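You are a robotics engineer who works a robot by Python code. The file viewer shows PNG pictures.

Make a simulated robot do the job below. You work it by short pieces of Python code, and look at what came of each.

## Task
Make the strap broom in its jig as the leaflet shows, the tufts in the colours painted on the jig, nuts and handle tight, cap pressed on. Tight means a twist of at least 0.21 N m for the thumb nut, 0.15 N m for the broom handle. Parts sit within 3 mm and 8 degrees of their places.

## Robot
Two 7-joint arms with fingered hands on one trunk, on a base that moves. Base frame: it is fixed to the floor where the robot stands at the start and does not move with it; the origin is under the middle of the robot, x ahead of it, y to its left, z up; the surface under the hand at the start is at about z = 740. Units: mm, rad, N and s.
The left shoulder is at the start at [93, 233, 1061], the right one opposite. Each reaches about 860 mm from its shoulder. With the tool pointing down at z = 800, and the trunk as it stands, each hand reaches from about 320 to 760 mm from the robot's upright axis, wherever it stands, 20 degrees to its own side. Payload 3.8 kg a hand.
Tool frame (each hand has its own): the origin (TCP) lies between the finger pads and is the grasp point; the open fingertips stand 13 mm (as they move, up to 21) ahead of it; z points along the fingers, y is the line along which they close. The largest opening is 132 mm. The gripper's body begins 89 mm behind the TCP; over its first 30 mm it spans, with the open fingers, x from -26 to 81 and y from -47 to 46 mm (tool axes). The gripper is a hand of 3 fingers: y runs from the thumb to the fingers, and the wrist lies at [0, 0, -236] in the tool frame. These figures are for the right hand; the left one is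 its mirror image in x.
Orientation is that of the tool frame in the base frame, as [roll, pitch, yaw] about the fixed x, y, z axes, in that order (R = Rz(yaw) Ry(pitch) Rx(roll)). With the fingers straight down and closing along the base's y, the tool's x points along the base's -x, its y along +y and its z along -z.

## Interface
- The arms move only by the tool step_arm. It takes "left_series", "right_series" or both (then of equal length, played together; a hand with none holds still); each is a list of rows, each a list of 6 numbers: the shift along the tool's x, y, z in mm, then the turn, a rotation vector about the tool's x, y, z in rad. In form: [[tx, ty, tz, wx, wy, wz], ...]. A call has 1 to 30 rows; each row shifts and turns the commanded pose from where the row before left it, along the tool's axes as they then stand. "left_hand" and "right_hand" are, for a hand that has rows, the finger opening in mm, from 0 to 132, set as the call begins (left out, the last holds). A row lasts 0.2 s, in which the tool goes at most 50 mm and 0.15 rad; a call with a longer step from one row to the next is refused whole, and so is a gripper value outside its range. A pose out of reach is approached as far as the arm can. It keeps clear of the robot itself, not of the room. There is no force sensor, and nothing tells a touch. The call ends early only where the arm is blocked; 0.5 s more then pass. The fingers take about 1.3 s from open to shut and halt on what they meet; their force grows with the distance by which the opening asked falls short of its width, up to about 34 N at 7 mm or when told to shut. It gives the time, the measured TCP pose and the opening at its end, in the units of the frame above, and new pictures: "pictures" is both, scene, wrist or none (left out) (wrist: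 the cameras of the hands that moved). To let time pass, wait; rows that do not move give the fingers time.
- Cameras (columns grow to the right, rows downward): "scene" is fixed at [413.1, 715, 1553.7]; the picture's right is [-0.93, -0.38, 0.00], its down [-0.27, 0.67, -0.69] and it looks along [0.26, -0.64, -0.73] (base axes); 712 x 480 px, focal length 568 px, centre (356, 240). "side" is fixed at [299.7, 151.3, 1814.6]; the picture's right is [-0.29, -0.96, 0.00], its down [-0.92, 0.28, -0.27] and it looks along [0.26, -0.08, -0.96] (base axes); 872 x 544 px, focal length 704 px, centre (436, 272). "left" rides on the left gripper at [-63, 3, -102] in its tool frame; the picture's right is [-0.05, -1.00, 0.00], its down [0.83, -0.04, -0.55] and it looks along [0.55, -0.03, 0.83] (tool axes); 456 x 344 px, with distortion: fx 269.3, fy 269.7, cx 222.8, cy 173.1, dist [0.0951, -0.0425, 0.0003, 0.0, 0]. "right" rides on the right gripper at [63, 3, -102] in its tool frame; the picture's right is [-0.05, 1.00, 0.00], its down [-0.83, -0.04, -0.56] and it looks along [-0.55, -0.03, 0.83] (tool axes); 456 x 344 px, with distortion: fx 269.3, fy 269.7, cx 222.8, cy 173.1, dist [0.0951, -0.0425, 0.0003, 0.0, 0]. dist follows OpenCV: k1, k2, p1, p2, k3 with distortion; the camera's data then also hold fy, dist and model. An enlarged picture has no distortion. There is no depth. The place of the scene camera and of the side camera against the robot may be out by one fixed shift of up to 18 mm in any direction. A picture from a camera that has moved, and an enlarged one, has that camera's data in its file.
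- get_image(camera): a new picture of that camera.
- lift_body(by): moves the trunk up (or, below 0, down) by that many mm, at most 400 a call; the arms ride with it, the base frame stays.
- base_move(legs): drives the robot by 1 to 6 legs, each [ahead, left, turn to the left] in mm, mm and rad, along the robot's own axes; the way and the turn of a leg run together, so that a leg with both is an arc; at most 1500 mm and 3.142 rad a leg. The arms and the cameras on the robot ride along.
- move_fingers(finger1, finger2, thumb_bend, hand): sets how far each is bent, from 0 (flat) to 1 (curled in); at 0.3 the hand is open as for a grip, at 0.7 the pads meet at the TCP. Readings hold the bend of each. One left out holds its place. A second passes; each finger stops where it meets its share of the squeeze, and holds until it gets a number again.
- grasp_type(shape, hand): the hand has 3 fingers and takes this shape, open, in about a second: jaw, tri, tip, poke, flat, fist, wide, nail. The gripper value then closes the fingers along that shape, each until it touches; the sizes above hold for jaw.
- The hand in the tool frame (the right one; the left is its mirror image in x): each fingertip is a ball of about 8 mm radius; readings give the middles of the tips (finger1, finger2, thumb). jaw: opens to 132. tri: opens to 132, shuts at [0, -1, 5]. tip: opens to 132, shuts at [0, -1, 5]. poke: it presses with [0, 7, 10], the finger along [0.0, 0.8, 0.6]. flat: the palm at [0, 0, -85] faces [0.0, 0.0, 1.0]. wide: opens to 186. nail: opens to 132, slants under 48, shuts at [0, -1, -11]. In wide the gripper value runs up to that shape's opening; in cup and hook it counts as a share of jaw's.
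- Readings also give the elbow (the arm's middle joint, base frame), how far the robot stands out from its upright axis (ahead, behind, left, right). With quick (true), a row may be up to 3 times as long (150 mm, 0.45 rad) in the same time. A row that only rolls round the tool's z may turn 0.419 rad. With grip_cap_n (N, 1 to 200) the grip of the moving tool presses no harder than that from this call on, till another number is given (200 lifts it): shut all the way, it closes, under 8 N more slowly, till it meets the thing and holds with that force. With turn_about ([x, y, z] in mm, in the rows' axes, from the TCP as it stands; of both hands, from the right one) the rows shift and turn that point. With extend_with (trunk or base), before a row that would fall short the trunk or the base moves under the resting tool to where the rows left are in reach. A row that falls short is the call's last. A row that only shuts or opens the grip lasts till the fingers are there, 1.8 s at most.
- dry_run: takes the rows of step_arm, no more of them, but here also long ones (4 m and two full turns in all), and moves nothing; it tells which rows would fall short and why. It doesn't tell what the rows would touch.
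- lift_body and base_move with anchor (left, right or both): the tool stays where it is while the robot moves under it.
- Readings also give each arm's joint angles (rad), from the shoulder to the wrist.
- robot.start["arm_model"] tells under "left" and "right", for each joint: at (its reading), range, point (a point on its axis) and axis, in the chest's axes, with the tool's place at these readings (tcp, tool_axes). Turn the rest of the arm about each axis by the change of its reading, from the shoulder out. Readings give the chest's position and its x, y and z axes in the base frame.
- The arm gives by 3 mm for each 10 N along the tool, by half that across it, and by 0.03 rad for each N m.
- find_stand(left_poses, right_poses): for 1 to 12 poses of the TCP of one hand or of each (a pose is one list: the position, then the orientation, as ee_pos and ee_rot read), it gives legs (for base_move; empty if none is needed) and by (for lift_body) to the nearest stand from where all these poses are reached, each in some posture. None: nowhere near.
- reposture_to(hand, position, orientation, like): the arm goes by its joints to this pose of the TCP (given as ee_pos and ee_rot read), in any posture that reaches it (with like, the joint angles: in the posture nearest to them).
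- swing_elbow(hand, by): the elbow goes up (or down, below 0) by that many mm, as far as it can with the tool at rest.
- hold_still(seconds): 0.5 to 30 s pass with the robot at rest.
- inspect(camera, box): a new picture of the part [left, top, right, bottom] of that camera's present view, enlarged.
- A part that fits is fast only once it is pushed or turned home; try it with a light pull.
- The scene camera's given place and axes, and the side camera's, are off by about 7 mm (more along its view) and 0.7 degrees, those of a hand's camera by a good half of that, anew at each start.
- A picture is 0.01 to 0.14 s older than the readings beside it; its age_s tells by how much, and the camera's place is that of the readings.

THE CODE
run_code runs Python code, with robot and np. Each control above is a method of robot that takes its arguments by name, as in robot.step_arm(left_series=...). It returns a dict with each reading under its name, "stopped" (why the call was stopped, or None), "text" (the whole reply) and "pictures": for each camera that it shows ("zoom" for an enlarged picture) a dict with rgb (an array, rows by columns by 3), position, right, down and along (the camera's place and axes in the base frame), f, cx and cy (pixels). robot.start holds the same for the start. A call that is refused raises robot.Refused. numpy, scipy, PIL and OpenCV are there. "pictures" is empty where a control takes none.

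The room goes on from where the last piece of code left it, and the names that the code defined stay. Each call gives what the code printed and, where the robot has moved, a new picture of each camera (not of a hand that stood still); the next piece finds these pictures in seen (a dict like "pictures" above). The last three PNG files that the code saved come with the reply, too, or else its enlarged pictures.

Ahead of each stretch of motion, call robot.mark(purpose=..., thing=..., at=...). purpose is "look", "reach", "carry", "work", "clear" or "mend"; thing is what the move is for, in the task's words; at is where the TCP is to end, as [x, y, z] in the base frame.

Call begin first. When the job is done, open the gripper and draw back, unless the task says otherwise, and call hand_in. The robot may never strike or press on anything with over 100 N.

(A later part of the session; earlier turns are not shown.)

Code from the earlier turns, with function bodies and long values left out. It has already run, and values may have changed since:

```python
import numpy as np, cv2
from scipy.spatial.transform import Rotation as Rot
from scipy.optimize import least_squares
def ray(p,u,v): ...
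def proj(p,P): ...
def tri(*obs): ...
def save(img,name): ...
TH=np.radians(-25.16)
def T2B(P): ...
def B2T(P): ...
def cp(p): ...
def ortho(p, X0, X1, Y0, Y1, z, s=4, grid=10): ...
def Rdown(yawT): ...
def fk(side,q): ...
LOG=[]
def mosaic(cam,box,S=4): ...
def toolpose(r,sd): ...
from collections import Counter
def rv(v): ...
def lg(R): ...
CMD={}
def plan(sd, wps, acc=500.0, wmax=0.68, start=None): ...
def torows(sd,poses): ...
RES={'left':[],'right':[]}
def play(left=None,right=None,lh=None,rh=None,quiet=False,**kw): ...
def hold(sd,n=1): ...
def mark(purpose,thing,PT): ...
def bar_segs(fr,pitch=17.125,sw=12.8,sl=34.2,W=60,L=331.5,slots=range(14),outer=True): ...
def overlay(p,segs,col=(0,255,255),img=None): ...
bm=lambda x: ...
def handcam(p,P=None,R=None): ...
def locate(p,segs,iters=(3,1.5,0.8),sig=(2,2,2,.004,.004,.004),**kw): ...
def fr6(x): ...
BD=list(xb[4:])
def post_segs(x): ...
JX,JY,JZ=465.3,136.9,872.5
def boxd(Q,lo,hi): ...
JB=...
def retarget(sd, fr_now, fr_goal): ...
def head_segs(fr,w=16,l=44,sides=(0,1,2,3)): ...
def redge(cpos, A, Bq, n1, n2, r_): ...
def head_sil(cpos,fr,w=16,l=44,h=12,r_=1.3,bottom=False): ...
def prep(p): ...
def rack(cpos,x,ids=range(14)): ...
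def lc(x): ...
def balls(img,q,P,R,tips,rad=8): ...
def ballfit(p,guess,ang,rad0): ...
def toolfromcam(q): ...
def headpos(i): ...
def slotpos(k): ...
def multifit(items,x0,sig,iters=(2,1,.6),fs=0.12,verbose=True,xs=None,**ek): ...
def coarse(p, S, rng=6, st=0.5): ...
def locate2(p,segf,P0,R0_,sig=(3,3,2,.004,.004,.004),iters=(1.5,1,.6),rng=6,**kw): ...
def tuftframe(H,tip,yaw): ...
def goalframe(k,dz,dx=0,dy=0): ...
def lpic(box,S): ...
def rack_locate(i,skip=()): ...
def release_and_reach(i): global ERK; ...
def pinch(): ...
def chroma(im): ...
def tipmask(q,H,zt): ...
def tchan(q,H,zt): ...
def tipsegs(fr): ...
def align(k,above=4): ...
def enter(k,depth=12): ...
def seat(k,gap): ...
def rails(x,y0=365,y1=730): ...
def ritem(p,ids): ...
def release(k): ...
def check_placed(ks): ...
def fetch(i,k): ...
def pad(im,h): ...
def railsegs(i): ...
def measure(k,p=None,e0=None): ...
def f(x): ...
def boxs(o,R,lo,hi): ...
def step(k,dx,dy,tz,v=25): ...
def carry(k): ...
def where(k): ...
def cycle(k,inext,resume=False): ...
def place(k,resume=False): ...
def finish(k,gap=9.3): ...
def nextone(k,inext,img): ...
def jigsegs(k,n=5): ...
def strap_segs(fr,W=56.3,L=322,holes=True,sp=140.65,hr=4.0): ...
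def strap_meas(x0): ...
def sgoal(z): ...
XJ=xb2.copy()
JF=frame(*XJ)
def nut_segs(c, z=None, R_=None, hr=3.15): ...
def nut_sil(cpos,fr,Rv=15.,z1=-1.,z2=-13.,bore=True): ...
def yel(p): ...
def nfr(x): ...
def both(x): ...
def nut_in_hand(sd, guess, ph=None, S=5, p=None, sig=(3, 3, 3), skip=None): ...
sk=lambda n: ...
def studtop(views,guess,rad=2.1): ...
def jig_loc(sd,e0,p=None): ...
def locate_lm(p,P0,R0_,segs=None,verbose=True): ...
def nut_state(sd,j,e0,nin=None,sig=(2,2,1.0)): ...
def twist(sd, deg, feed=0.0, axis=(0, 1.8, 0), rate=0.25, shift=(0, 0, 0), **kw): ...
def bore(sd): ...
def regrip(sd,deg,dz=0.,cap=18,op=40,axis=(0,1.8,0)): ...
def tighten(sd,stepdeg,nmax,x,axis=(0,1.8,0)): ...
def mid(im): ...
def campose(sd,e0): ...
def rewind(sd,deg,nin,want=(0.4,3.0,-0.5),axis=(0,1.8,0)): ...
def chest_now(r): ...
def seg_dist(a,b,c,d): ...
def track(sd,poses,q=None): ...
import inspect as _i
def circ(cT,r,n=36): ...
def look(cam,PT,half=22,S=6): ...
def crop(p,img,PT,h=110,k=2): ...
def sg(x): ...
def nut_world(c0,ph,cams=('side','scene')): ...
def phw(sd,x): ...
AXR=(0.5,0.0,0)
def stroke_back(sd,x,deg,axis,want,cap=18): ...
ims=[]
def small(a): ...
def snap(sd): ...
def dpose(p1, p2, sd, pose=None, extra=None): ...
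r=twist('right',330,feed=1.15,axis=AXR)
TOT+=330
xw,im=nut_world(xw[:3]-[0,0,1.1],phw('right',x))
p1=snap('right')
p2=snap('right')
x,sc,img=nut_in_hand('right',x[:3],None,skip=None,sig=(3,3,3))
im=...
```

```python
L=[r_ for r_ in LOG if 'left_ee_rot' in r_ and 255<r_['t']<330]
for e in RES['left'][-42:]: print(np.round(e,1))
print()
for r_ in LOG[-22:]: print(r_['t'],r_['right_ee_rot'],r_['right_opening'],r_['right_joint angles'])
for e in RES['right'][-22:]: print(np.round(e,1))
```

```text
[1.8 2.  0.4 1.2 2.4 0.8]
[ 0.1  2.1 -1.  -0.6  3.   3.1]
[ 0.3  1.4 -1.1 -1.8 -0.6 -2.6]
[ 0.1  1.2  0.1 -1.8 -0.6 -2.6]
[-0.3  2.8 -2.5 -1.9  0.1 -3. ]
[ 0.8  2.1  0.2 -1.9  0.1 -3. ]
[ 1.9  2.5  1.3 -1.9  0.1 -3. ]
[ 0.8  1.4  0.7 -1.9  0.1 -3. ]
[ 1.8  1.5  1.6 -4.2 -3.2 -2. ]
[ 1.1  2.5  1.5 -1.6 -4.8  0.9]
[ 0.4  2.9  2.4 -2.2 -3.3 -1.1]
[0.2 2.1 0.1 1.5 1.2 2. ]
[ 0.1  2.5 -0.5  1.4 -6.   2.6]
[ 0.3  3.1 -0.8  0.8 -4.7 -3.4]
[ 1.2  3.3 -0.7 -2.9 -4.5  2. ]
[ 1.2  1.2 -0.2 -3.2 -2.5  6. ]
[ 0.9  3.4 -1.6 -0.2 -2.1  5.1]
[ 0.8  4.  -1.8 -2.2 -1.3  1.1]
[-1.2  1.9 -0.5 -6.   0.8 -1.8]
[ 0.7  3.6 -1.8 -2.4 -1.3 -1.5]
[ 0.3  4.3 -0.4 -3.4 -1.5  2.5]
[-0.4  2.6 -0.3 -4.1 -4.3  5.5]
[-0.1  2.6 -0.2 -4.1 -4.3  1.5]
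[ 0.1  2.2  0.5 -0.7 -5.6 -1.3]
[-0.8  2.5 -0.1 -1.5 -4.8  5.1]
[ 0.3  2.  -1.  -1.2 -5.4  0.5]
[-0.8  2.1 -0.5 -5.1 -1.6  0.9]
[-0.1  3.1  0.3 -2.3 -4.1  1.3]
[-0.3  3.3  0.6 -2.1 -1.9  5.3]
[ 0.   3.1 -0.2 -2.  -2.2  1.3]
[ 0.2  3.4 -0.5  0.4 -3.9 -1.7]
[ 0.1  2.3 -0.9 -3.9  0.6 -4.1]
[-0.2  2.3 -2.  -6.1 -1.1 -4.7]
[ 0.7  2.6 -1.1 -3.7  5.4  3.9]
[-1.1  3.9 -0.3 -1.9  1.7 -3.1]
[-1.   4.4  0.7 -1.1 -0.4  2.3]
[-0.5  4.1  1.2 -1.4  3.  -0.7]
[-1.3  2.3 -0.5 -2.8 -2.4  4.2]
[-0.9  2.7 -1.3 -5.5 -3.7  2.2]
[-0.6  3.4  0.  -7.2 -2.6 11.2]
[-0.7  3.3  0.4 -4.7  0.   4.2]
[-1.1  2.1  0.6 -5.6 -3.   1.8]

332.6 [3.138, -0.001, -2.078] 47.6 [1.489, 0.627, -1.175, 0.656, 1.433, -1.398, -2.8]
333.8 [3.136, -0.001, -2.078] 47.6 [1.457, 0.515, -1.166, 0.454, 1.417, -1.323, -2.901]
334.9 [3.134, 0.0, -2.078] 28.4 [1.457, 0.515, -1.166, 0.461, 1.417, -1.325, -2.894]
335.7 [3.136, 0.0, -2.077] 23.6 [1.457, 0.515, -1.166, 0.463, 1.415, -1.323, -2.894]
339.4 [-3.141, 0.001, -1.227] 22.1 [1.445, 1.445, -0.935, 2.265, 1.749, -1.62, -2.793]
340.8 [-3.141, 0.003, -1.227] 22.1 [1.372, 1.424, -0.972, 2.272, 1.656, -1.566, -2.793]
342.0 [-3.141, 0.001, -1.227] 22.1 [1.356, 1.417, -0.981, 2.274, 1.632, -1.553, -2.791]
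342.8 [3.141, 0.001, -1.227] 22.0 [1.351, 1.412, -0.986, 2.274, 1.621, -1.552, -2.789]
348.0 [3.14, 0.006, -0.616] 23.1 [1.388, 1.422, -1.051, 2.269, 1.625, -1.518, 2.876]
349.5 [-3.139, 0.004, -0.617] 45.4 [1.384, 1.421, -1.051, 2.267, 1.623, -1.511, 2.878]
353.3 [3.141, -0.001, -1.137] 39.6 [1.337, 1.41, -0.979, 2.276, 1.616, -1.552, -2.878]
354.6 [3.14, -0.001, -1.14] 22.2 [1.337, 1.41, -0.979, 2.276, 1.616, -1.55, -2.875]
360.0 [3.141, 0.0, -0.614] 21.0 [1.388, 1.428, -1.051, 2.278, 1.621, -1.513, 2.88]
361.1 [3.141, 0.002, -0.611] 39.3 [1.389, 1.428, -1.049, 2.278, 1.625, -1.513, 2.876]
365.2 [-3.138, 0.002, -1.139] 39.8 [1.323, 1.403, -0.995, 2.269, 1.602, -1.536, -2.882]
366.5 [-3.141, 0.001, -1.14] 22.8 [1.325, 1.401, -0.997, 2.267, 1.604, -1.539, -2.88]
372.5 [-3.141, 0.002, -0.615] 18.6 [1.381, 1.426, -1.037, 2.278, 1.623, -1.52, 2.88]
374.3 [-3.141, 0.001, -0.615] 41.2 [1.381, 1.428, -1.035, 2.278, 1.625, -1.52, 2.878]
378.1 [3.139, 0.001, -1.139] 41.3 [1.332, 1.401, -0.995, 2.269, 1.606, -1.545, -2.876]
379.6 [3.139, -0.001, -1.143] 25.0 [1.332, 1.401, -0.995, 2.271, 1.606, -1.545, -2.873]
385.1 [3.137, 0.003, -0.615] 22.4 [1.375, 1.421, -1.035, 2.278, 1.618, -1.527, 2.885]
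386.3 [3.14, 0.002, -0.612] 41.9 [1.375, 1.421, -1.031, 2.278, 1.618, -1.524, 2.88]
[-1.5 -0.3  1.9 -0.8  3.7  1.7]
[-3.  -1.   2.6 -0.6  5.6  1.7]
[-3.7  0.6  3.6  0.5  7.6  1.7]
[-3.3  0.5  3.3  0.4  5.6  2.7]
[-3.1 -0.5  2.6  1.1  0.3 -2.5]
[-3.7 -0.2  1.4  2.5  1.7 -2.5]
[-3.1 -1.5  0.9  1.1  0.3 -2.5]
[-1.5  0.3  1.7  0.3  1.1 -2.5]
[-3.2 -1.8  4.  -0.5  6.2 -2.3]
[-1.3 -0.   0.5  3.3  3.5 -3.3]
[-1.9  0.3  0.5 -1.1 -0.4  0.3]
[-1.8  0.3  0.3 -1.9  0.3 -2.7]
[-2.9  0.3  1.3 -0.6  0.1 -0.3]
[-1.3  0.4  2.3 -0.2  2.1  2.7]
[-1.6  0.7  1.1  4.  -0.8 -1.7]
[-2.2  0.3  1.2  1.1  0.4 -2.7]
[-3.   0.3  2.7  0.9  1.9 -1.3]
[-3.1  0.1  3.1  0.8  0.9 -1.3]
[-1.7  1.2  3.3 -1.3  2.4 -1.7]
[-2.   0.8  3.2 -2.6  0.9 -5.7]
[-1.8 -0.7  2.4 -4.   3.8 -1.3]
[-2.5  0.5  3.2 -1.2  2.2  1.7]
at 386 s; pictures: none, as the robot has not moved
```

```python
rewind('right',332,x[:3],want=(0.7,0.2,1.0),axis=AXR)
x,sc,img=nut_in_hand('right',(0.7,0.2,1.0),None,skip=None,sig=(3,3,3));print(' rewound: nut',x[:3],'ph %.1f'%np.degrees(x[3]),sc)
r=play(right=hold('right'),rh=0,grip_cap_n=34);print('grip',r['right_opening'],r['right_fingertips'])
x,sc,img=nut_in_hand('right',x[:3],None,skip=sk,sig=(2,2,1.));print(TOT,x[:3],'ph %.1f'%np.degrees(x[3]),sc)
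r=twist('right',210,feed=0.7,axis=AXR);TOT+=210
x,sc,img=nut_in_hand('right',x[:3],None,skip=sk,sig=(2,2,1.));print(TOT,x[:3],'ph %.1f'%np.degrees(x[3]),sc,r['right_fingertips'])
xw,im=nut_world(xw[:3]-[0,0,0.7],phw('right',x));print(xw)
save(img,'a.png');save(im,'b.png')
```

```text
STOPPED stopped in row 15 (right hand): the arm was blocked; the commanded pose is now the measured one t: 390.2
left_ee_pos: [627.2, 304.6, 1029.4]
left_ee_rot: [3.138, 0.002, 0.553]
left_opening: 47.3
left_shape: jaw
left_bend: [0.56, 0.56, 0.56]
left_fingertips: [[-12.4, 31.0, 4.1], [12.5, 30.7, 5.1], [-0.7, -32.7, 3.9]]
left_joint angles: [1.958, 1.794, -1.426, 2.386, -1.201, 1.508, -2.672]
left_elbow: [573.1, 598.4, 1270.0]
right_ee_pos: [436.6, -184.2, 953.1]
right_ee_rot: [3.12, 0.051, -2.296]
right_opening: 41.6
right_shape: jaw
right_bend: [0.58, 0.58, 0.58]
right_fingertips: [[12.0, 27.3, 4.7], [-12.8, 28.7, 4.8], [-0.8, -30.2, 4.4]]
right_joint angles: [1.382, 1.372, -0.962, 2.236, 1.677, -1.55, -1.716]
right_elbow: [187.5, -367.5, 1178.8]
right joints allow a turn about the tool's z of: [4.712, -1.222]
trunk travel left (down, up): [-451.0, 31.0]
robot x, y, heading: [209.6, 187.4, -0.488]
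stands out: [443.0, 280.0, 607.0, 564.0]
chest position: [218.8, 185.5, 1154.7]
chest axes: [[0.8533, -0.4523, -0.2593], [0.4682, 0.8836, -0.0008], [0.2295, -0.1207, 0.9658]]
stopped in row 15 (right hand): the arm was blocked; the commanded pose is now the measured one
t 390.2 right rows 17 T [473.49  18.9  953.1 ] err [ 7.55 22.23 25.33] rot [   44.5    38.4 -1192.8] open 41.6 q [ 1.38  1.37 -0.96  2.24  1.68 -1.55 -1.72]
 rewound: nut [-0.88 -0.13  3.97] ph 18.1 10
t 392.5 right rows 1 T [470.77  20.93 953.6 ] err [ 4.82 24.26 25.83] rot [   42.     38.9 -1184.8] open 1.0 q [ 1.39  1.36 -0.96  2.24  1.68 -1.55 -1.71]
grip 1.0 [[12.5, 21.8, 5.8], [-12.4, 3.6, 4.9], [-0.4, -0.7, 1.6]]
1315 [-2.04 -0.6   3.15] ph 26.4 6
t 396.6 right rows 16 T [473.5   17.69 953.  ] err [ 6.98 21.79 25.93] rot [   39.3    25.8 -1193.9] open 0.0 q [ 1.48  1.4  -1.06  2.24  1.69 -1.51  1.96]
1525 [-1.94 -2.29  3.36] ph 26.4 7 [[12.3, 8.3, 2.3], [-11.6, -2.8, 1.9], [0.3, 8.1, -2.5]]
fit [(23, 0.372), (8, 0.101)]
[463.52  -2.95 931.96   1.06]
at 397 s; pictures: scene, right, side, a.png, b.png
```

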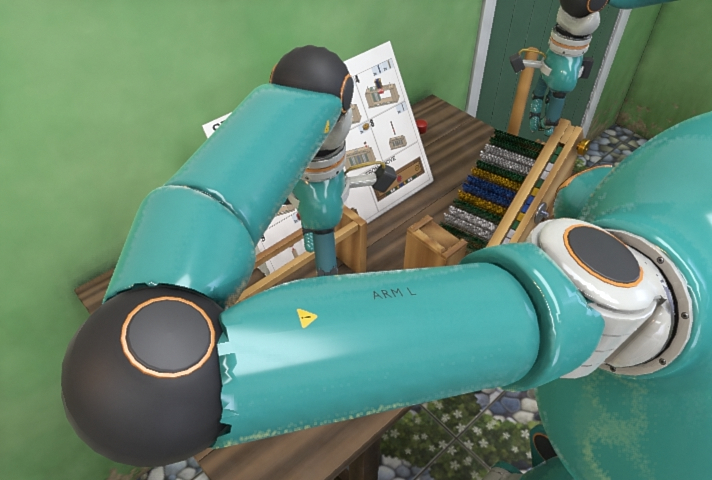

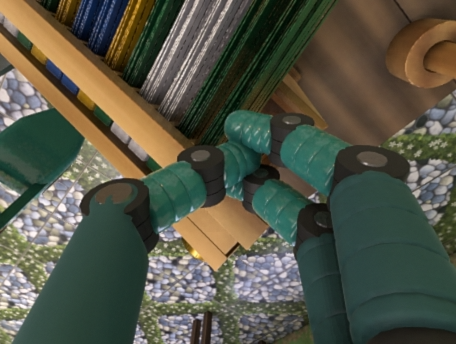

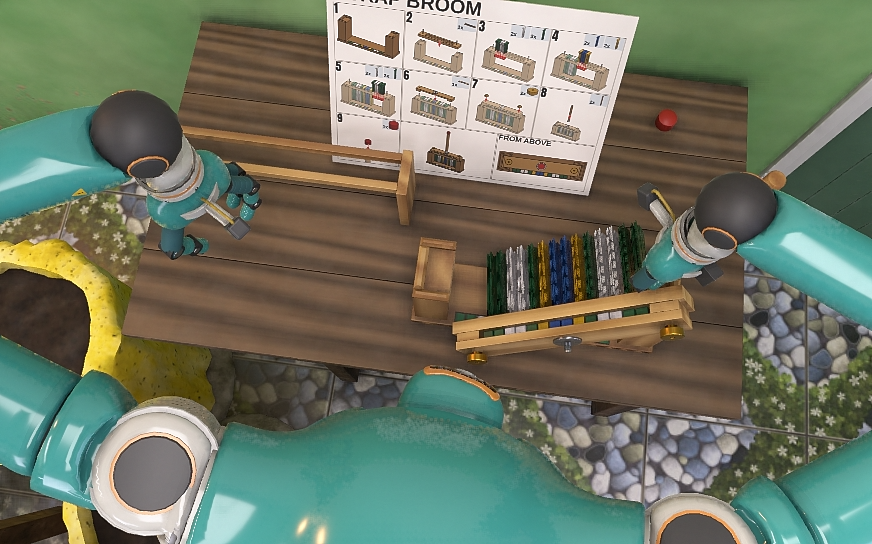

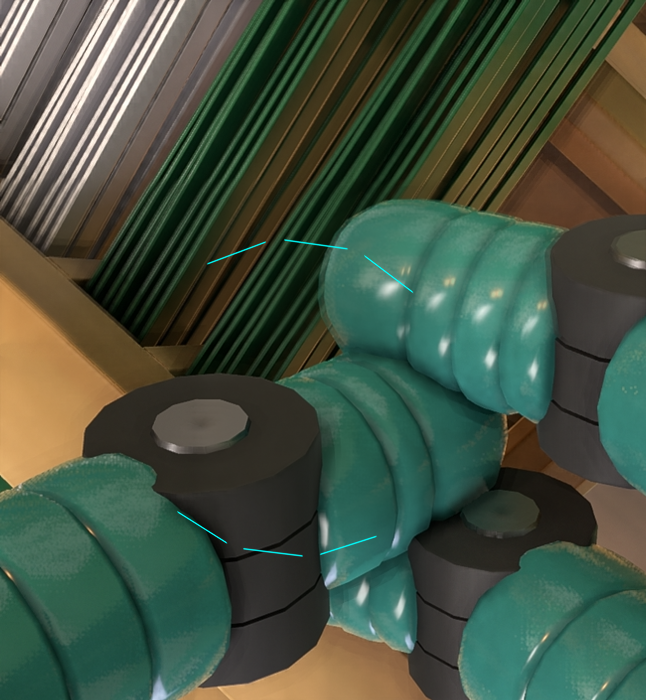

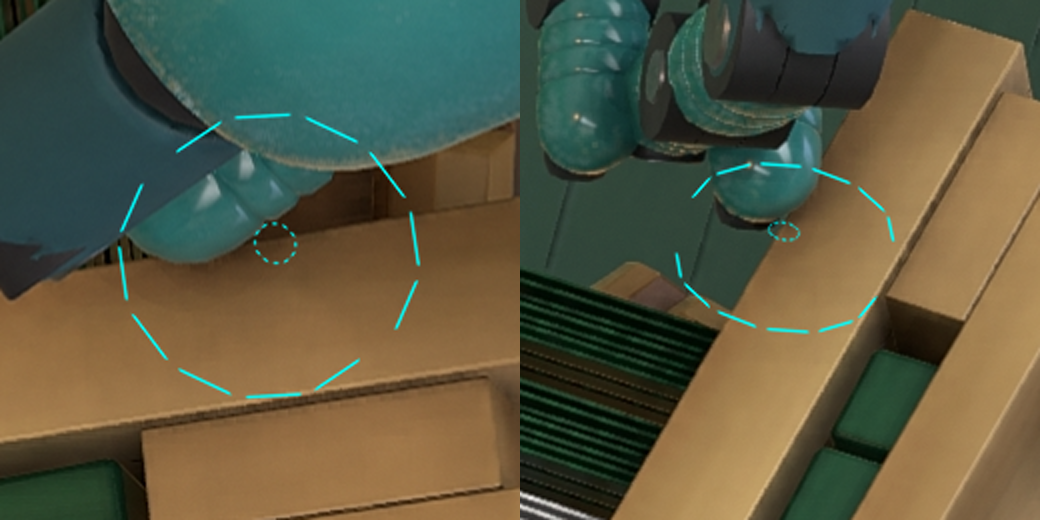

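```python
for r_ in LOG[-4:]: print(r_['t'],r_['right_ee_pos'],r_['right_ee_rot'],r_['right_opening'],r_['right_joint angles'],r_['stopped'])
ps=prep(cp(mosaic('side',[400,200,720,380],4)));pc=prep(cp(mosaic('scene',[390,90,620,280],5)))
save(ps['rgb'],'a.png');save(pc['rgb'],'b.png');save(snap('right')['rgb'],'c.png')
```

```text
386.3 [417.4, -199.1, 931.2] [3.14, 0.002, -0.612] 41.9 [1.375, 1.421, -1.031, 2.278, 1.618, -1.524, 2.88] None
390.2 [436.6, -184.2, 953.1] [3.12, 0.051, -2.296] 41.6 [1.382, 1.372, -0.962, 2.236, 1.677, -1.55, -1.716] stopped in row 15 (right hand): the arm was blocked; the commanded pose is now the measured one
392.5 [435.0, -181.2, 953.6] [3.119, 0.049, -2.288] 1.0 [1.386, 1.365, -0.963, 2.238, 1.679, -1.555, -1.712] None
396.6 [436.1, -185.3, 953.0] [-3.11, -0.031, 0.321] 0.0 [1.475, 1.4, -1.063, 2.243, 1.691, -1.51, 1.955] None
at 397 s; pictures: a.png, b.png, c.png
```

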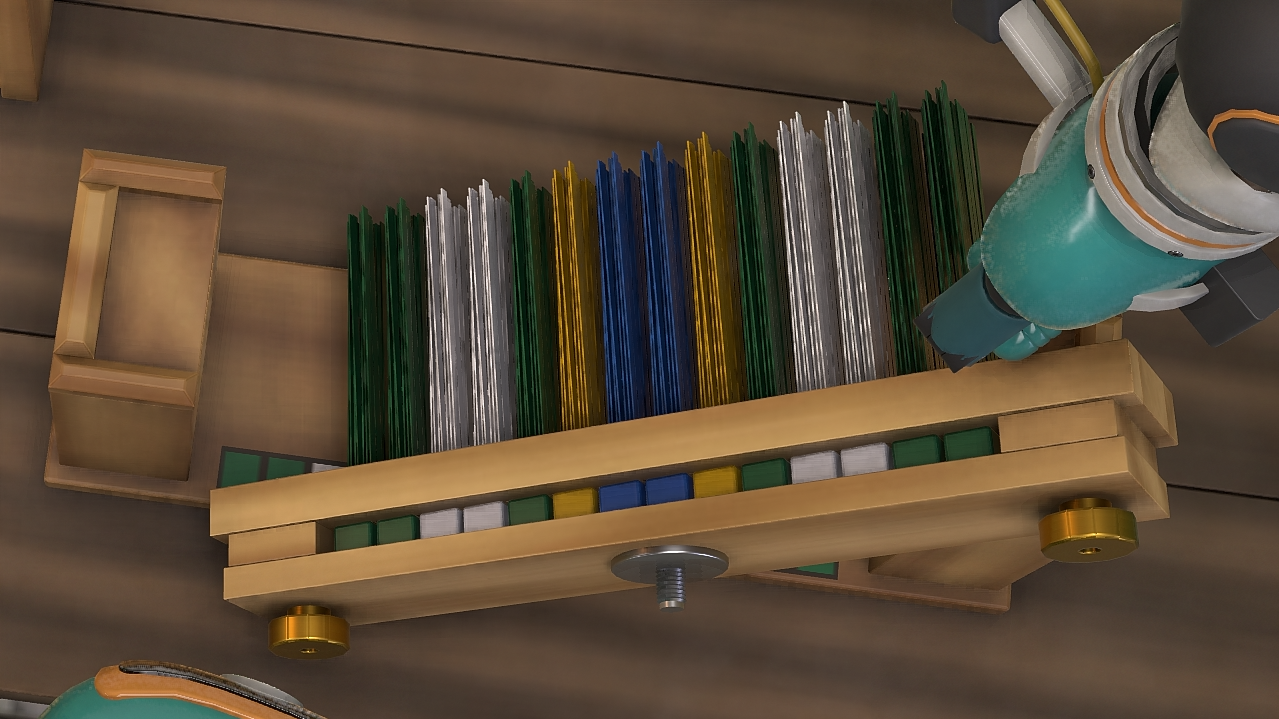

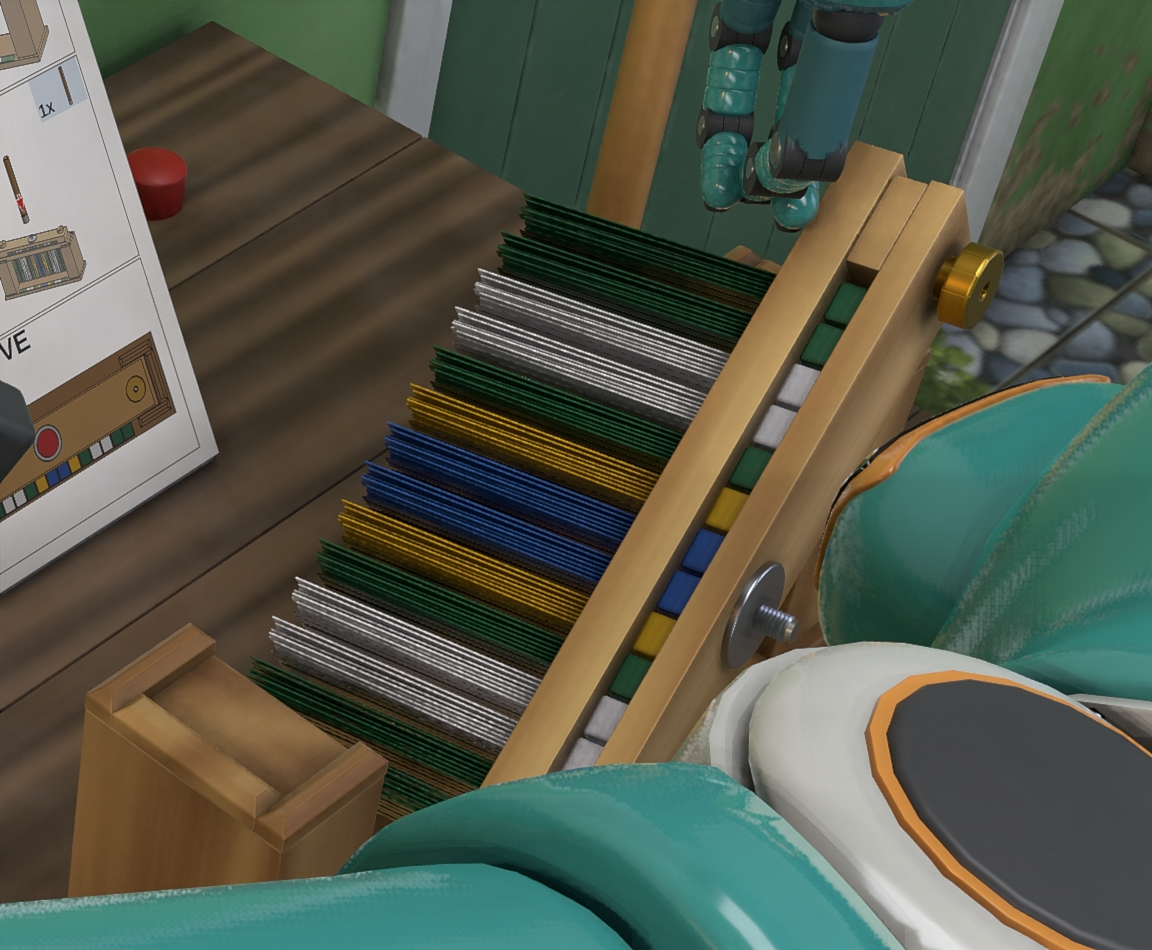

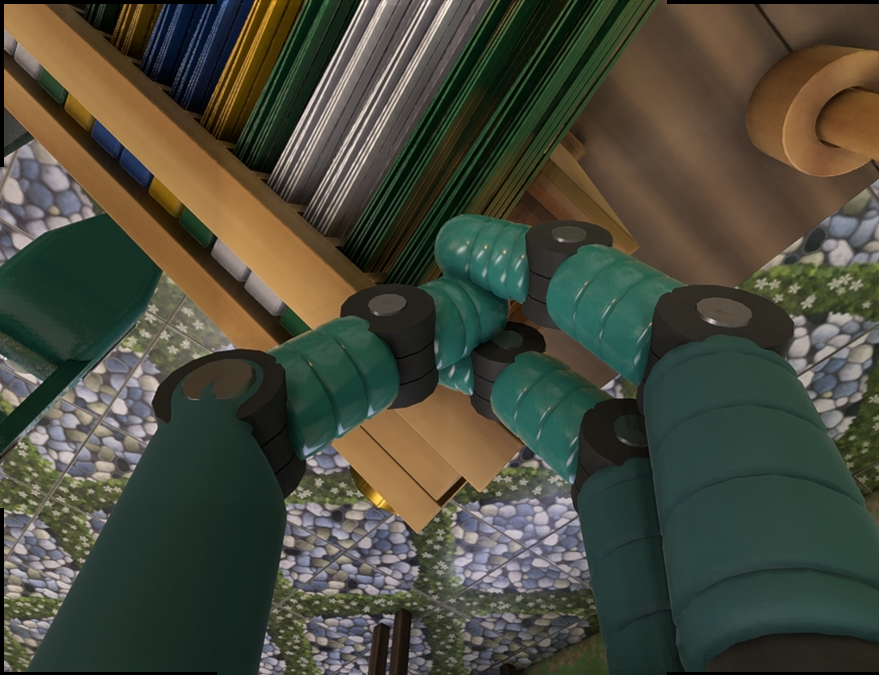

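```python
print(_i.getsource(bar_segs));print(BD)
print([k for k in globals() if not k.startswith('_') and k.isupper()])
A=tri((ps,1090,551),(pc,986,291));Bq=tri((ps,670,607),(pc,791,627));Cq=tri((ps,1128,340),(pc,858,143));D=tri((ps,1128,466),(pc,962,190))
E=tri((ps,940,83),(pc,526,196))
for a in(A,Bq,Cq,D,E):print(B2T(a[0]),a[1])
```

```text
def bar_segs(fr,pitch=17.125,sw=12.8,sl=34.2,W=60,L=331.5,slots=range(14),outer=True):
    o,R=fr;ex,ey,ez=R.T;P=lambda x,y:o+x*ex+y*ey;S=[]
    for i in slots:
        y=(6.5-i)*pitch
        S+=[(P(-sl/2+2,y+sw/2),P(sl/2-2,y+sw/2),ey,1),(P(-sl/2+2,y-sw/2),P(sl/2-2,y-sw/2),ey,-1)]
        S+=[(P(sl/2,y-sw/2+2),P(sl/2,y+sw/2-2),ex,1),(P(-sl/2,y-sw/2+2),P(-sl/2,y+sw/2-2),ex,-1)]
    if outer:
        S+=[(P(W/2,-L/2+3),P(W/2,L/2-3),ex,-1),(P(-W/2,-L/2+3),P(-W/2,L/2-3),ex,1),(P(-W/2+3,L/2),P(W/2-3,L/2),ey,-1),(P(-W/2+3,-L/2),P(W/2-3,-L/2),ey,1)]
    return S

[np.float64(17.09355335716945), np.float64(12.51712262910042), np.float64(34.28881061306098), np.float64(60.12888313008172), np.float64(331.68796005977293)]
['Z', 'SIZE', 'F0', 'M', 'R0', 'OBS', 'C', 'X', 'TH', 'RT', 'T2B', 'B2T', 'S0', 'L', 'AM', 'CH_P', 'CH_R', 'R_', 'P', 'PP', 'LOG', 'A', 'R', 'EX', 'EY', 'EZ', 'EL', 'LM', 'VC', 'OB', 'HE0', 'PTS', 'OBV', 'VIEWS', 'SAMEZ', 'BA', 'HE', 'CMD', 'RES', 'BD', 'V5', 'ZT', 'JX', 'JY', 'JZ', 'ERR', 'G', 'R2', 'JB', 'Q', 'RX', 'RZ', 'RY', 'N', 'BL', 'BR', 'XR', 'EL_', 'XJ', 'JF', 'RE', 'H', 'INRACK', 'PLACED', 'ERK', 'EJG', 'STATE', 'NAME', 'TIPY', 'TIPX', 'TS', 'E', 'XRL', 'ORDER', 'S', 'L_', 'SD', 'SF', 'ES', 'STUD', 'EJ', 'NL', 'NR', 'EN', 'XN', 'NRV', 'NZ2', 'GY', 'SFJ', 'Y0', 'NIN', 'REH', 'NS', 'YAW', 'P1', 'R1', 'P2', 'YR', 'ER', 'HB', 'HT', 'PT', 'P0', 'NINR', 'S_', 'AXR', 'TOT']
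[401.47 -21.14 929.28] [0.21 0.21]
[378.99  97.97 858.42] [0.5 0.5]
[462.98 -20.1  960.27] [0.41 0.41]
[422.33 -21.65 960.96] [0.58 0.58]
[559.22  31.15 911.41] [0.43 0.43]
at 397 s; pictures: none, as the robot has not moved
```

```python
print(JF,JX,JY,JZ,JB,XJ)
# head frame: origin strap top centre, ex across, ey to the left, ez to the nuts.  boxes: (half x, y0,y1, z0,z1)
HP=dict(ts=12.,tg=12.3,tb=18.,Wb=60.1,Lb=331.7,Ws=56.05,Ls=321.5)
def head_boxes(h=HP):
    z1=-h['ts'];z2=z1-h['tg'];z3=z2-h['tb']
    return [((-h['Ws']/2,-h['Ls']/2,z1),(h['Ws']/2,h['Ls']/2,0)),((-h['Wb']/2,-h['Lb']/2,z3),(h['Wb']/2,h['Lb']/2,z2))]
def head_draw(fr,h=HP):
    o,R=fr;S=[]
    for lo,hi in head_boxes(h):S+=boxs(o,R,lo,hi)
    a=np.linspace(0,2*np.pi,25)
    for y,r_,z in((140.75,14.7,15),(-140.75,14.7,15),(140.75,14.7,4),(-140.75,14.7,4),(0,20,3),(0,4,17.5)):
        P=o+np.stack([r_*np.cos(a),y+r_*np.sin(a),0*a+z],1)@R.T;S+=list(zip(P[:-1],P[1:]))[::2]
    return S
def hfr(x): return T2B(x[:3]),rv([0,0,TH])@rv(x[3:6])
pts=[((0,-140.75,15),[(ps,1090,551),(pc,986,291)]),((0,0,17.5),[(ps,670,607),(pc,791,627)]),((0,140.75,15),[(ps,308,651)]),
 ((30,-165.85,-42.3),[(ps,1128,340),(pc,858,143)]),((28,-160.75,0),[(ps,1128,466),(pc,962,190)]),((30,165.85,-42.3),[(ps,210,491)]),((28,160.75,0),[(ps,224,600)])]
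def f(x):
    o,R=hfr(x);return np.concatenate([proj(p,o+R@np.array(X))[0]-(u,v) for X,ob in pts for p,u,v in ob])
so=least_squares(f,[400,100,860,0,-1.5,0],x_scale=[1,1,1,.01,.01,.01]);xh=so.x;print(xh,so.fun.round(1))
print('axes in T',B2T(hfr(xh)[1].T))
save(overlay(ps,head_draw(hfr(xh))),'a.png');save(overlay(pc,head_draw(hfr(xh))),'b.png')
```

```text
(array([479.46, -74.02, 890.89]), array([[ 0.9 ,  0.43,  0.  ],
       [-0.43,  0.9 ,  0.  ],
       [ 0.  ,  0.  ,  1.  ]])) 465.3 136.9 872.5 [((422, 267.7, 737), (509, 317, 872.5)), ((422, -44, 737), (509, 6, 872.5)), ((422, 267.7, 737), (434.3, 317, 883)), ((496.3, 267.7, 737), (509, 317, 883)), ((422, -44, 737), (434.3, 6, 883)), ((496.3, -44, 737), (509, 6, 883))] [465.45 136.84 890.89  -0.  ]
[394.89  98.88 854.46  -0.32  -1.43   0.54] [ 0.  -1.5 -2.4 -1.   1.2  3.6  5.   5.1 -0.4 -0.6  0.8 -2.3 -3.6 -2.3  0.1  4.1  0.5 -0.5  0.2 -2.7 -1.  -1.8]
axes in T [[ 0.05  0.53  0.85]
 [-0.16  0.84 -0.52]
 [-0.99 -0.11  0.13]]
at 397 s; pictures: a.png, b.png
```

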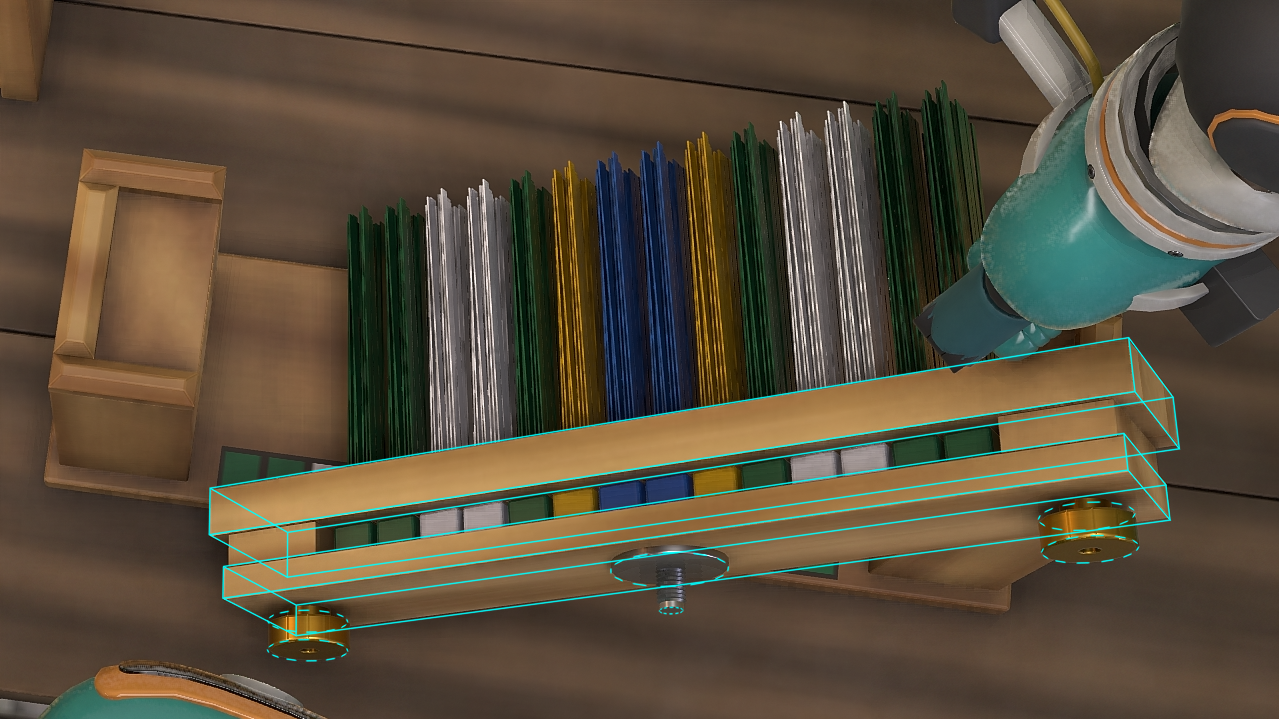

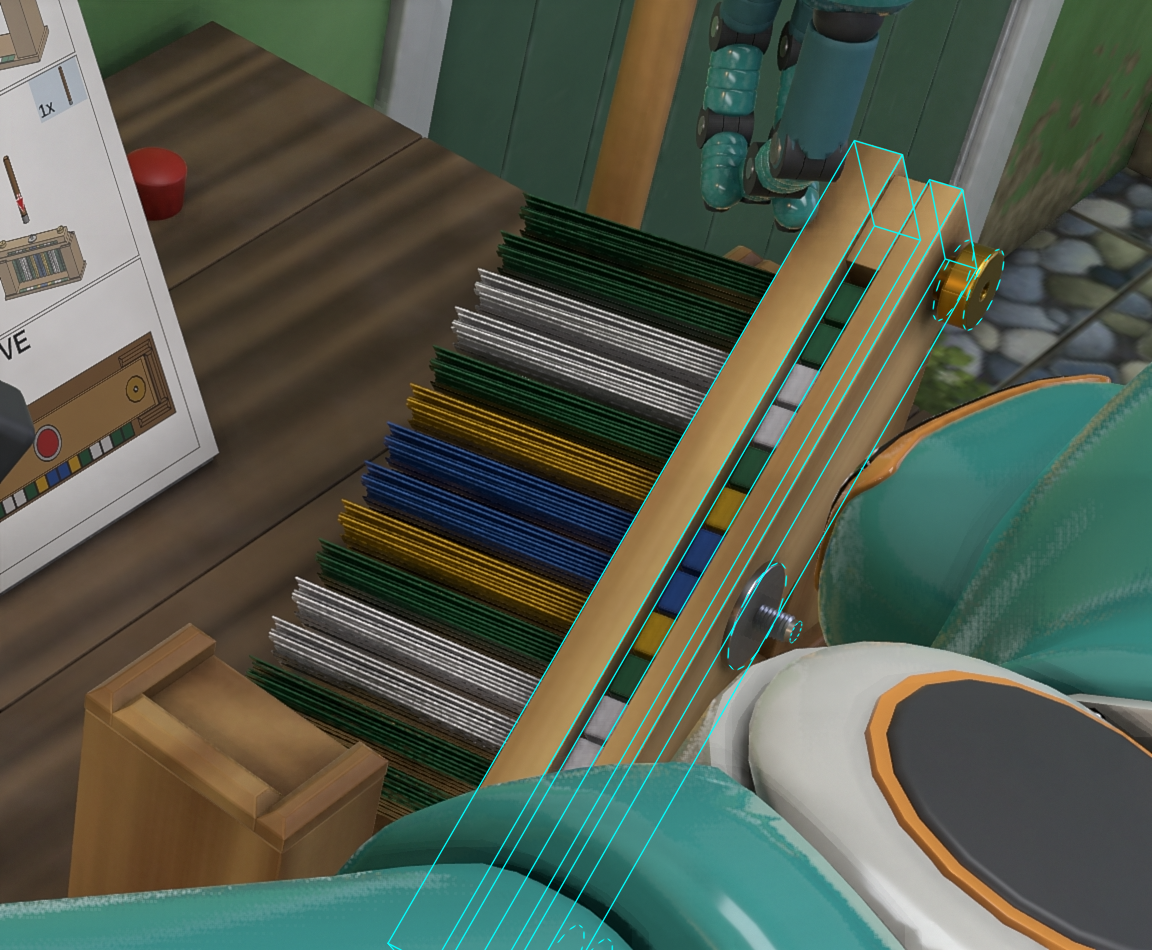

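```python
r=LOG[-1];Pm,Rm=toolpose(r,'right')
# commanded pose after the stop = measured then, followed by the twist rows
CMD['right']=(Pm,Rm)
q2=handcam(p2)
save(np.hstack([ortho(q2,-1500,500,-900,1100,0,s=.33,grid=200),cv2.resize(p2['rgb'],(860,660))]),'a.png')
for j in robot.start['arm_model']['right']['joints'] if 'joints' in robot.start['arm_model']['right'] else [robot.start['arm_model']['right']]: print(j)
print(track('right',[(Pm,Rm)])[0][1])
fh=hfr(xh);ex,ey,ez=fh[1].T
def grip_pose(fr,sgn=1,th=0.,back=0.,y=0.):
    o,R=fr;ex,ey,ez=R.T;z=-ez*np.cos(th)+ey*np.sin(th);yy=sgn*ex
    return o+y*ey-33*ez-z*(4.5+back),np.stack([np.cross(yy,z),yy,z],1)
as6=lambda P,R:[float(v) for v in np.r_[P,Rot.from_matrix(R).as_euler('xyz')]]
fj=(T2B([465.3,136.9,915.45]),rv([0,0,TH]))
for sg_ in(1,-1):
  for th in(0,.26):
    L_=[as6(*grip_pose(fh,sg_,th,b)) for b in(0,80)]+[as6(*grip_pose(fj,sg_,th,b)) for b in(0,150)]
    print(sg_,th,robot.find_stand(right_poses=L_)['text'])
```

```text
{'at': [2.15548, 1.09589, -0.87842, 2.1656, 2.08357, -1.8696, 0.11606], 'range': [[-1.15192, 2.96706], [-0.40143, 2.56563], [-2.56563, 2.56563], [0.03491, 2.51327], [-2.86234, 2.86234], [-2.00713, 2.00713], [-3.00197, 3.00197]], 'point': [[20.0, -173.9, 0.0], [37.0, -233.6, 30.2], [93.4, -288.5, 86.3], [228.3, -394.3, 236.1], [221.6, -305.2, 280.4], [173.2, -113.1, 321.8], [200.0, -113.1, 273.8]], 'axis': [[0.0, -0.9553, 0.2955], [0.5519, -0.2464, -0.7967], [0.5834, -0.5685, 0.58], [-0.8052, -0.3114, 0.5048], [-0.2388, 0.9493, 0.2046], [0.8681, 0.1142, 0.4831], [0.4863, 0.0006, -0.8738]], 'slides': [False, False, False, False, False, False, False], 'tcp': [288.2, -113.0, 115.3], 'tool_axes': [[-0.8738, 0.0016, -0.4863], [0.0011, 1.0, 0.0013], [0.4863, 0.0006, -0.8738]]}
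[[ 130.4    83.79 1148.81]
 [ 151.56   19.13 1160.45]
 [ 195.75  -66.36 1169.47]
 [ 325.01 -252.41 1191.89]
 [ 390.77 -177.43 1193.09]
 [ 473.3     7.31 1189.13]
 [ 473.38    9.68 1134.21]]
1 0 legs: []
by: 0.0
1 0.26 legs: [[-75.0, -75.0, 0.0]]
by: 0.0
-1 0 legs: []
by: 0.0
-1 0.26 legs: [[0.0, 0.0, 0.262]]
by: 0.0
at 397 s; pictures: scene, side, a.png
```

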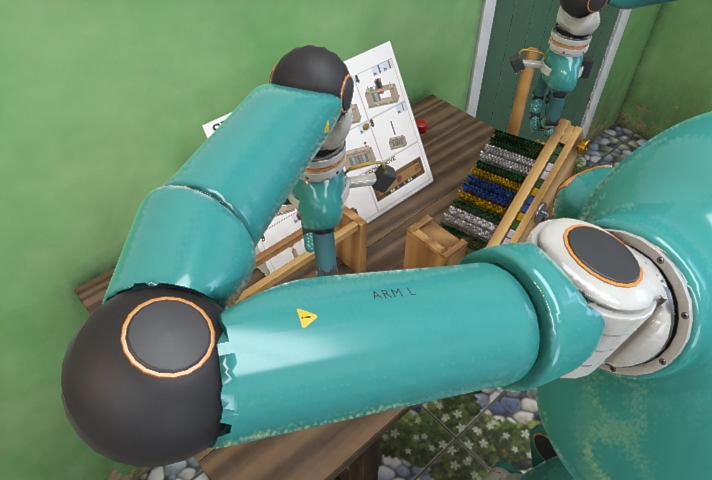

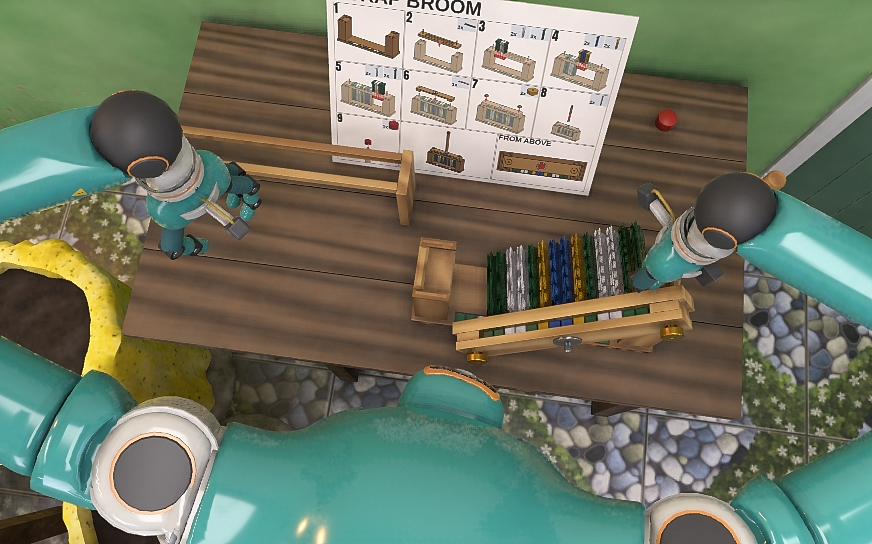

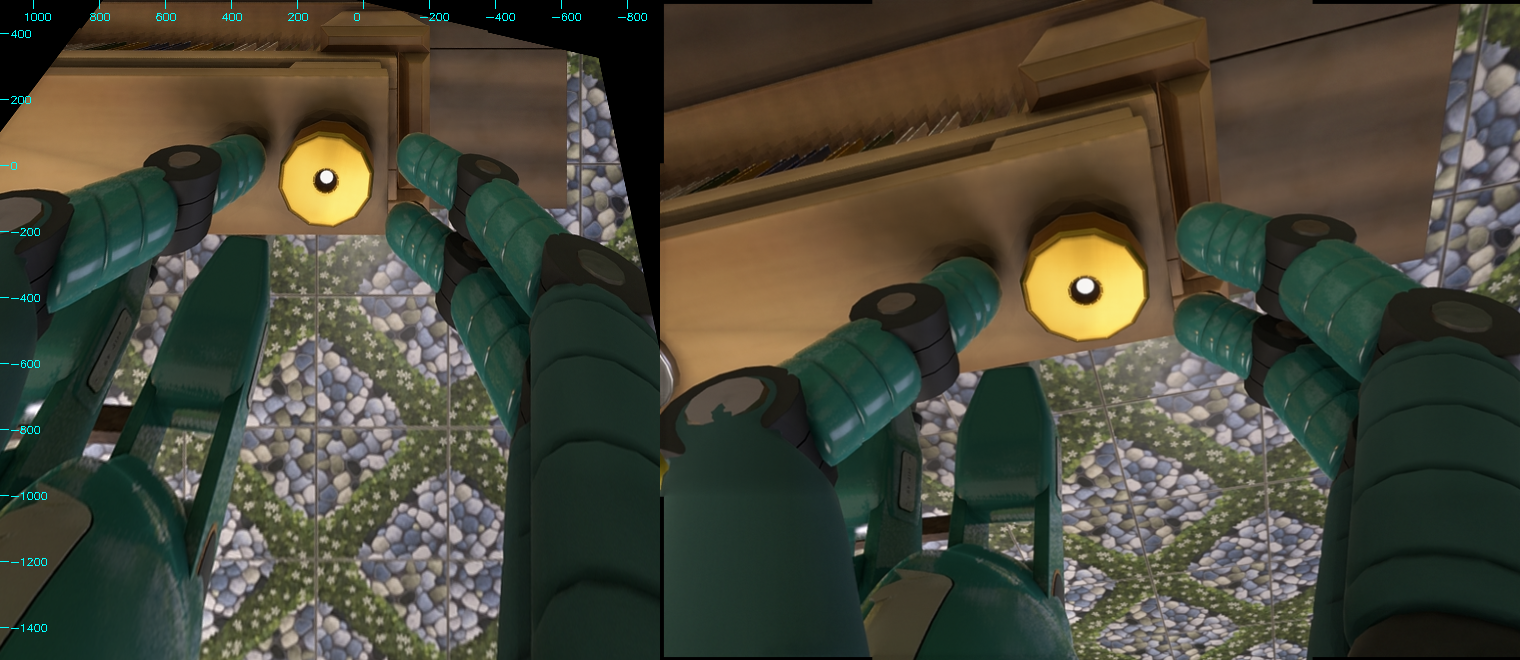

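```python
def track2(sd,poses,dbase,q=None):
    ch=chest_now(LOG[-1]);ch=(ch[0]+T2B(dbase),ch[1]);q=np.array(LOG[-1][sd+'_joint angles']) if q is None else q;out=[]
    for P,R in poses:
        Pc=ch[1].T@(P-ch[0]);Rc=ch[1].T@R
        for it in range(12):
            p,Rr,pts,ax=fk(sd,q);J=np.vstack([np.cross(ax,p-pts).T,300*ax.T]);e=np.r_[Pc-p,300*lg(Rc@Rr.T)]
            q=q+J.T@np.linalg.solve(J@J.T+25*np.eye(6),e)
        out.append((q.copy(),B2T(pts@ch[1].T+ch[0]),np.linalg.norm(e)))
    return out
def W(pose,v,b=0): return (B2T(pose[0]),pose[1],v,b)
print('yaw now',np.degrees(np.arctan2(*B2T(Rm[:,1])[[1,0]])))
for back in(150,220):
  for sg_ in(1,-1):
    db=np.array([-back,0,0.]);st=(Pm+T2B(db+[10,5,80]),Rm)
    g=grip_pose(fh,sg_);pre=grip_pose(fh,sg_,0,75);up=(g[0]+[0,0,170],g[1]);hov=grip_pose(fj,sg_,0,135);fin=grip_pose(fj,sg_)
    q=track2('right',[(Pm+T2B(db),Rm),st],db)[-1][0];print('back',back,'sgn',sg_,q)
    for nm,w in(('pre',pre),('g',g),('up',up),('hov',hov),('fin',fin)):
        ps_=plan('right',[W(w,150)],start=st);t=track2('right',ps_,db,q);q=t[-1][0];st=w
        print('  ',nm,len(ps_),q,'elbow',t[-1][1][3].round(),'wrist',t[-1][1][5].round(),round(t[-1][2],1))
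```

```text
yaw now -46.39193121077158
back 150 sgn 1 [ 1.64  1.39 -0.98  2.15  1.87 -1.66  1.95]
   pre 16 [ 1.48  0.69 -2.36  2.34 -0.63 -2.08  1.74] elbow [ 284. -106. 1065.] wrist [116.  69. 890.] 0.0
   g 4 [ 1.56  0.72 -2.28  2.17 -0.5  -1.84  1.82] elbow [ 292. -108. 1093.] wrist [190.  77. 880.] 0.0
   up 8 [ 1.95  1.   -2.16  2.59 -0.24 -1.78  1.68] elbow [ 272. -147. 1231.] wrist [ 190.   77. 1050.] 0.0
   hov 13 [ 2.14  0.89 -1.66  1.55  1.98 -1.42  0.98] elbow [ 279.  -94. 1293.] wrist [ 465.  137. 1258.] 0.0
   fin 6 [ 1.95  0.81 -1.76  1.58  1.81 -1.18  1.05] elbow [ 301.  -89. 1229.] wrist [ 465.  137. 1123.] 0.0
back 150 sgn -1 [ 1.64  1.39 -0.98  2.15  1.87 -1.66  1.95]
   pre 17 [ 0.21  0.81 -0.95  2.34 -1.03 -1.06  4.05] elbow [ -15. -200.  906.] wrist [116.  69. 890.] 0.0
   g 4 [ 0.38  0.75 -0.9   2.17 -0.89 -1.    4.04] elbow [  40. -182.  897.] wrist [190.  77. 880.] 0.0
   up 8 [ 0.65  0.82 -0.73  2.58 -0.37 -1.39  3.68] elbow [ 121. -192.  938.] wrist [ 190.   77. 1050.] 0.0
   hov 13 [ 1.38  0.19 -0.09  1.52  0.54 -2.51  3.78] elbow [ 299.   33. 1033.] wrist [ 465.  137. 1258.] 0.0
   fin 6 [ 1.11  0.18 -0.21  1.55  0.47 -2.26  3.73] elbow [252.  12. 955.] wrist [ 465.  137. 1123.] 0.0
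back 220 sgn 1 [ 1.64  1.39 -0.98  2.15  1.87 -1.66  1.95]
   pre 16 [ 1.44  0.85 -2.13  2.22 -0.62 -1.76  1.67] elbow [ 195. -150. 1078.] wrist [116.  69. 890.] 0.0
   g 4 [ 1.5   0.82 -2.07  2.   -0.51 -1.55  1.74] elbow [ 207. -136. 1090.] wrist [190.  77. 880.] 0.0
   up 8 [ 1.84  1.09 -1.95  2.37 -0.21 -1.5   1.56] elbow [ 187. -174. 1213.] wrist [ 190.   77. 1050.] 0.0
   hov 13 [ 2.06  0.73 -1.59  1.16  1.93 -1.52  0.78] elbow [ 234.  -52. 1263.] wrist [ 465.  137. 1258.] 0.0
   fin 6 [ 1.87  0.67 -1.66  1.19  1.82 -1.3   0.81] elbow [ 247.  -53. 1197.] wrist [ 465.  137. 1123.] 0.0
back 220 sgn -1 [ 1.64  1.39 -0.98  2.15  1.87 -1.66  1.95]
   pre 17 [ 0.3   0.72 -0.8   2.21 -0.86 -0.93  3.96] elbow [ -54. -178.  890.] wrist [116.  69. 890.] 0.0
   g 4 [ 0.47  0.65 -0.78  1.99 -0.76 -0.86  3.97] elbow [   2. -156.  887.] wrist [190.  77. 880.] 0.0
   up 8 [ 0.73  0.78 -0.65  2.36 -0.26 -1.24  3.67] elbow [  78. -180.  945.] wrist [ 190.   77. 1051.] 0.0
   hov 13 [ 1.54  0.29 -0.21  1.14  0.65 -2.25  3.71] elbow [ 248.   20. 1090.] wrist [ 465.  137. 1258.] 0.0
   fin 6 [ 1.3   0.25 -0.29  1.17  0.58 -2.04  3.68] elbow [ 219.    9. 1012.] wrist [ 465.  137. 1123.] 0.0
at 397 s; pictures: none, as the robot has not moved
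```

```python
def play(left=None,right=None,lh=None,rh=None,quiet=False,**kw):
    seq={k:v for k,v in(('left',left),('right',right)) if v is not None}
    N=max(len(v) for v in seq.values())
    seq={k:list(v)+[v[-1]]*(N-len(v)) for k,v in seq.items()}
    for a in range(0,N,30):
        args=dict(kw)
        for k,v in seq.items(): args[k+'_series']=torows(k,v[a:a+30])
        if a==0:
            if lh is not None: args['left_hand']=lh
            if rh is not None: args['right_hand']=rh
        r=robot.step_arm(**args); LOG.append(r)
        for k,v in seq.items(): CMD[k]=v[a:a+30][-1]
        if r['stopped']:
            for k in seq: CMD[k]=toolpose(r,k)
            raise RuntimeError('STOPPED '+r['text'])
    for k in seq:
        P,R=toolpose(r,k); e=B2T(P-CMD[k][0]); er=B2T(1000*lg(R@CMD[k][1].T)); RES[k].append(np.r_[e,er])
        if not quiet: print(f"t {r['t']} {k} rows {N} T {B2T(P)} err {e} rot {er.round(1)} open {r[k+'_opening']} q {np.array(r[k+'_joint angles'])}")
    return r
P0=B2T(Pm);mark('mend','broom head',B2T(grip_pose(fh)[0]))
r=play(right=plan('right',[(P0+[9,8,22],Rm,60,10),(P0+[10,10,75],Rdown(-35),150,0)]))
ps2=prep(cp(mosaic('side',[400,200,720,380],4)));save(overlay(ps2,head_draw(hfr(xh))),'a.png')
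```

```text
t 399.5 right rows 5 T [ 483.6    29.83 1024.2 ] err [ 0.09  2.14 -3.8 ] rot [ 5.  10.6  2.2] open 0.0 q [ 1.65  1.34 -1.02  2.15  1.84 -1.68  1.78]
at 401 s; pictures: scene, right, side, a.png
```

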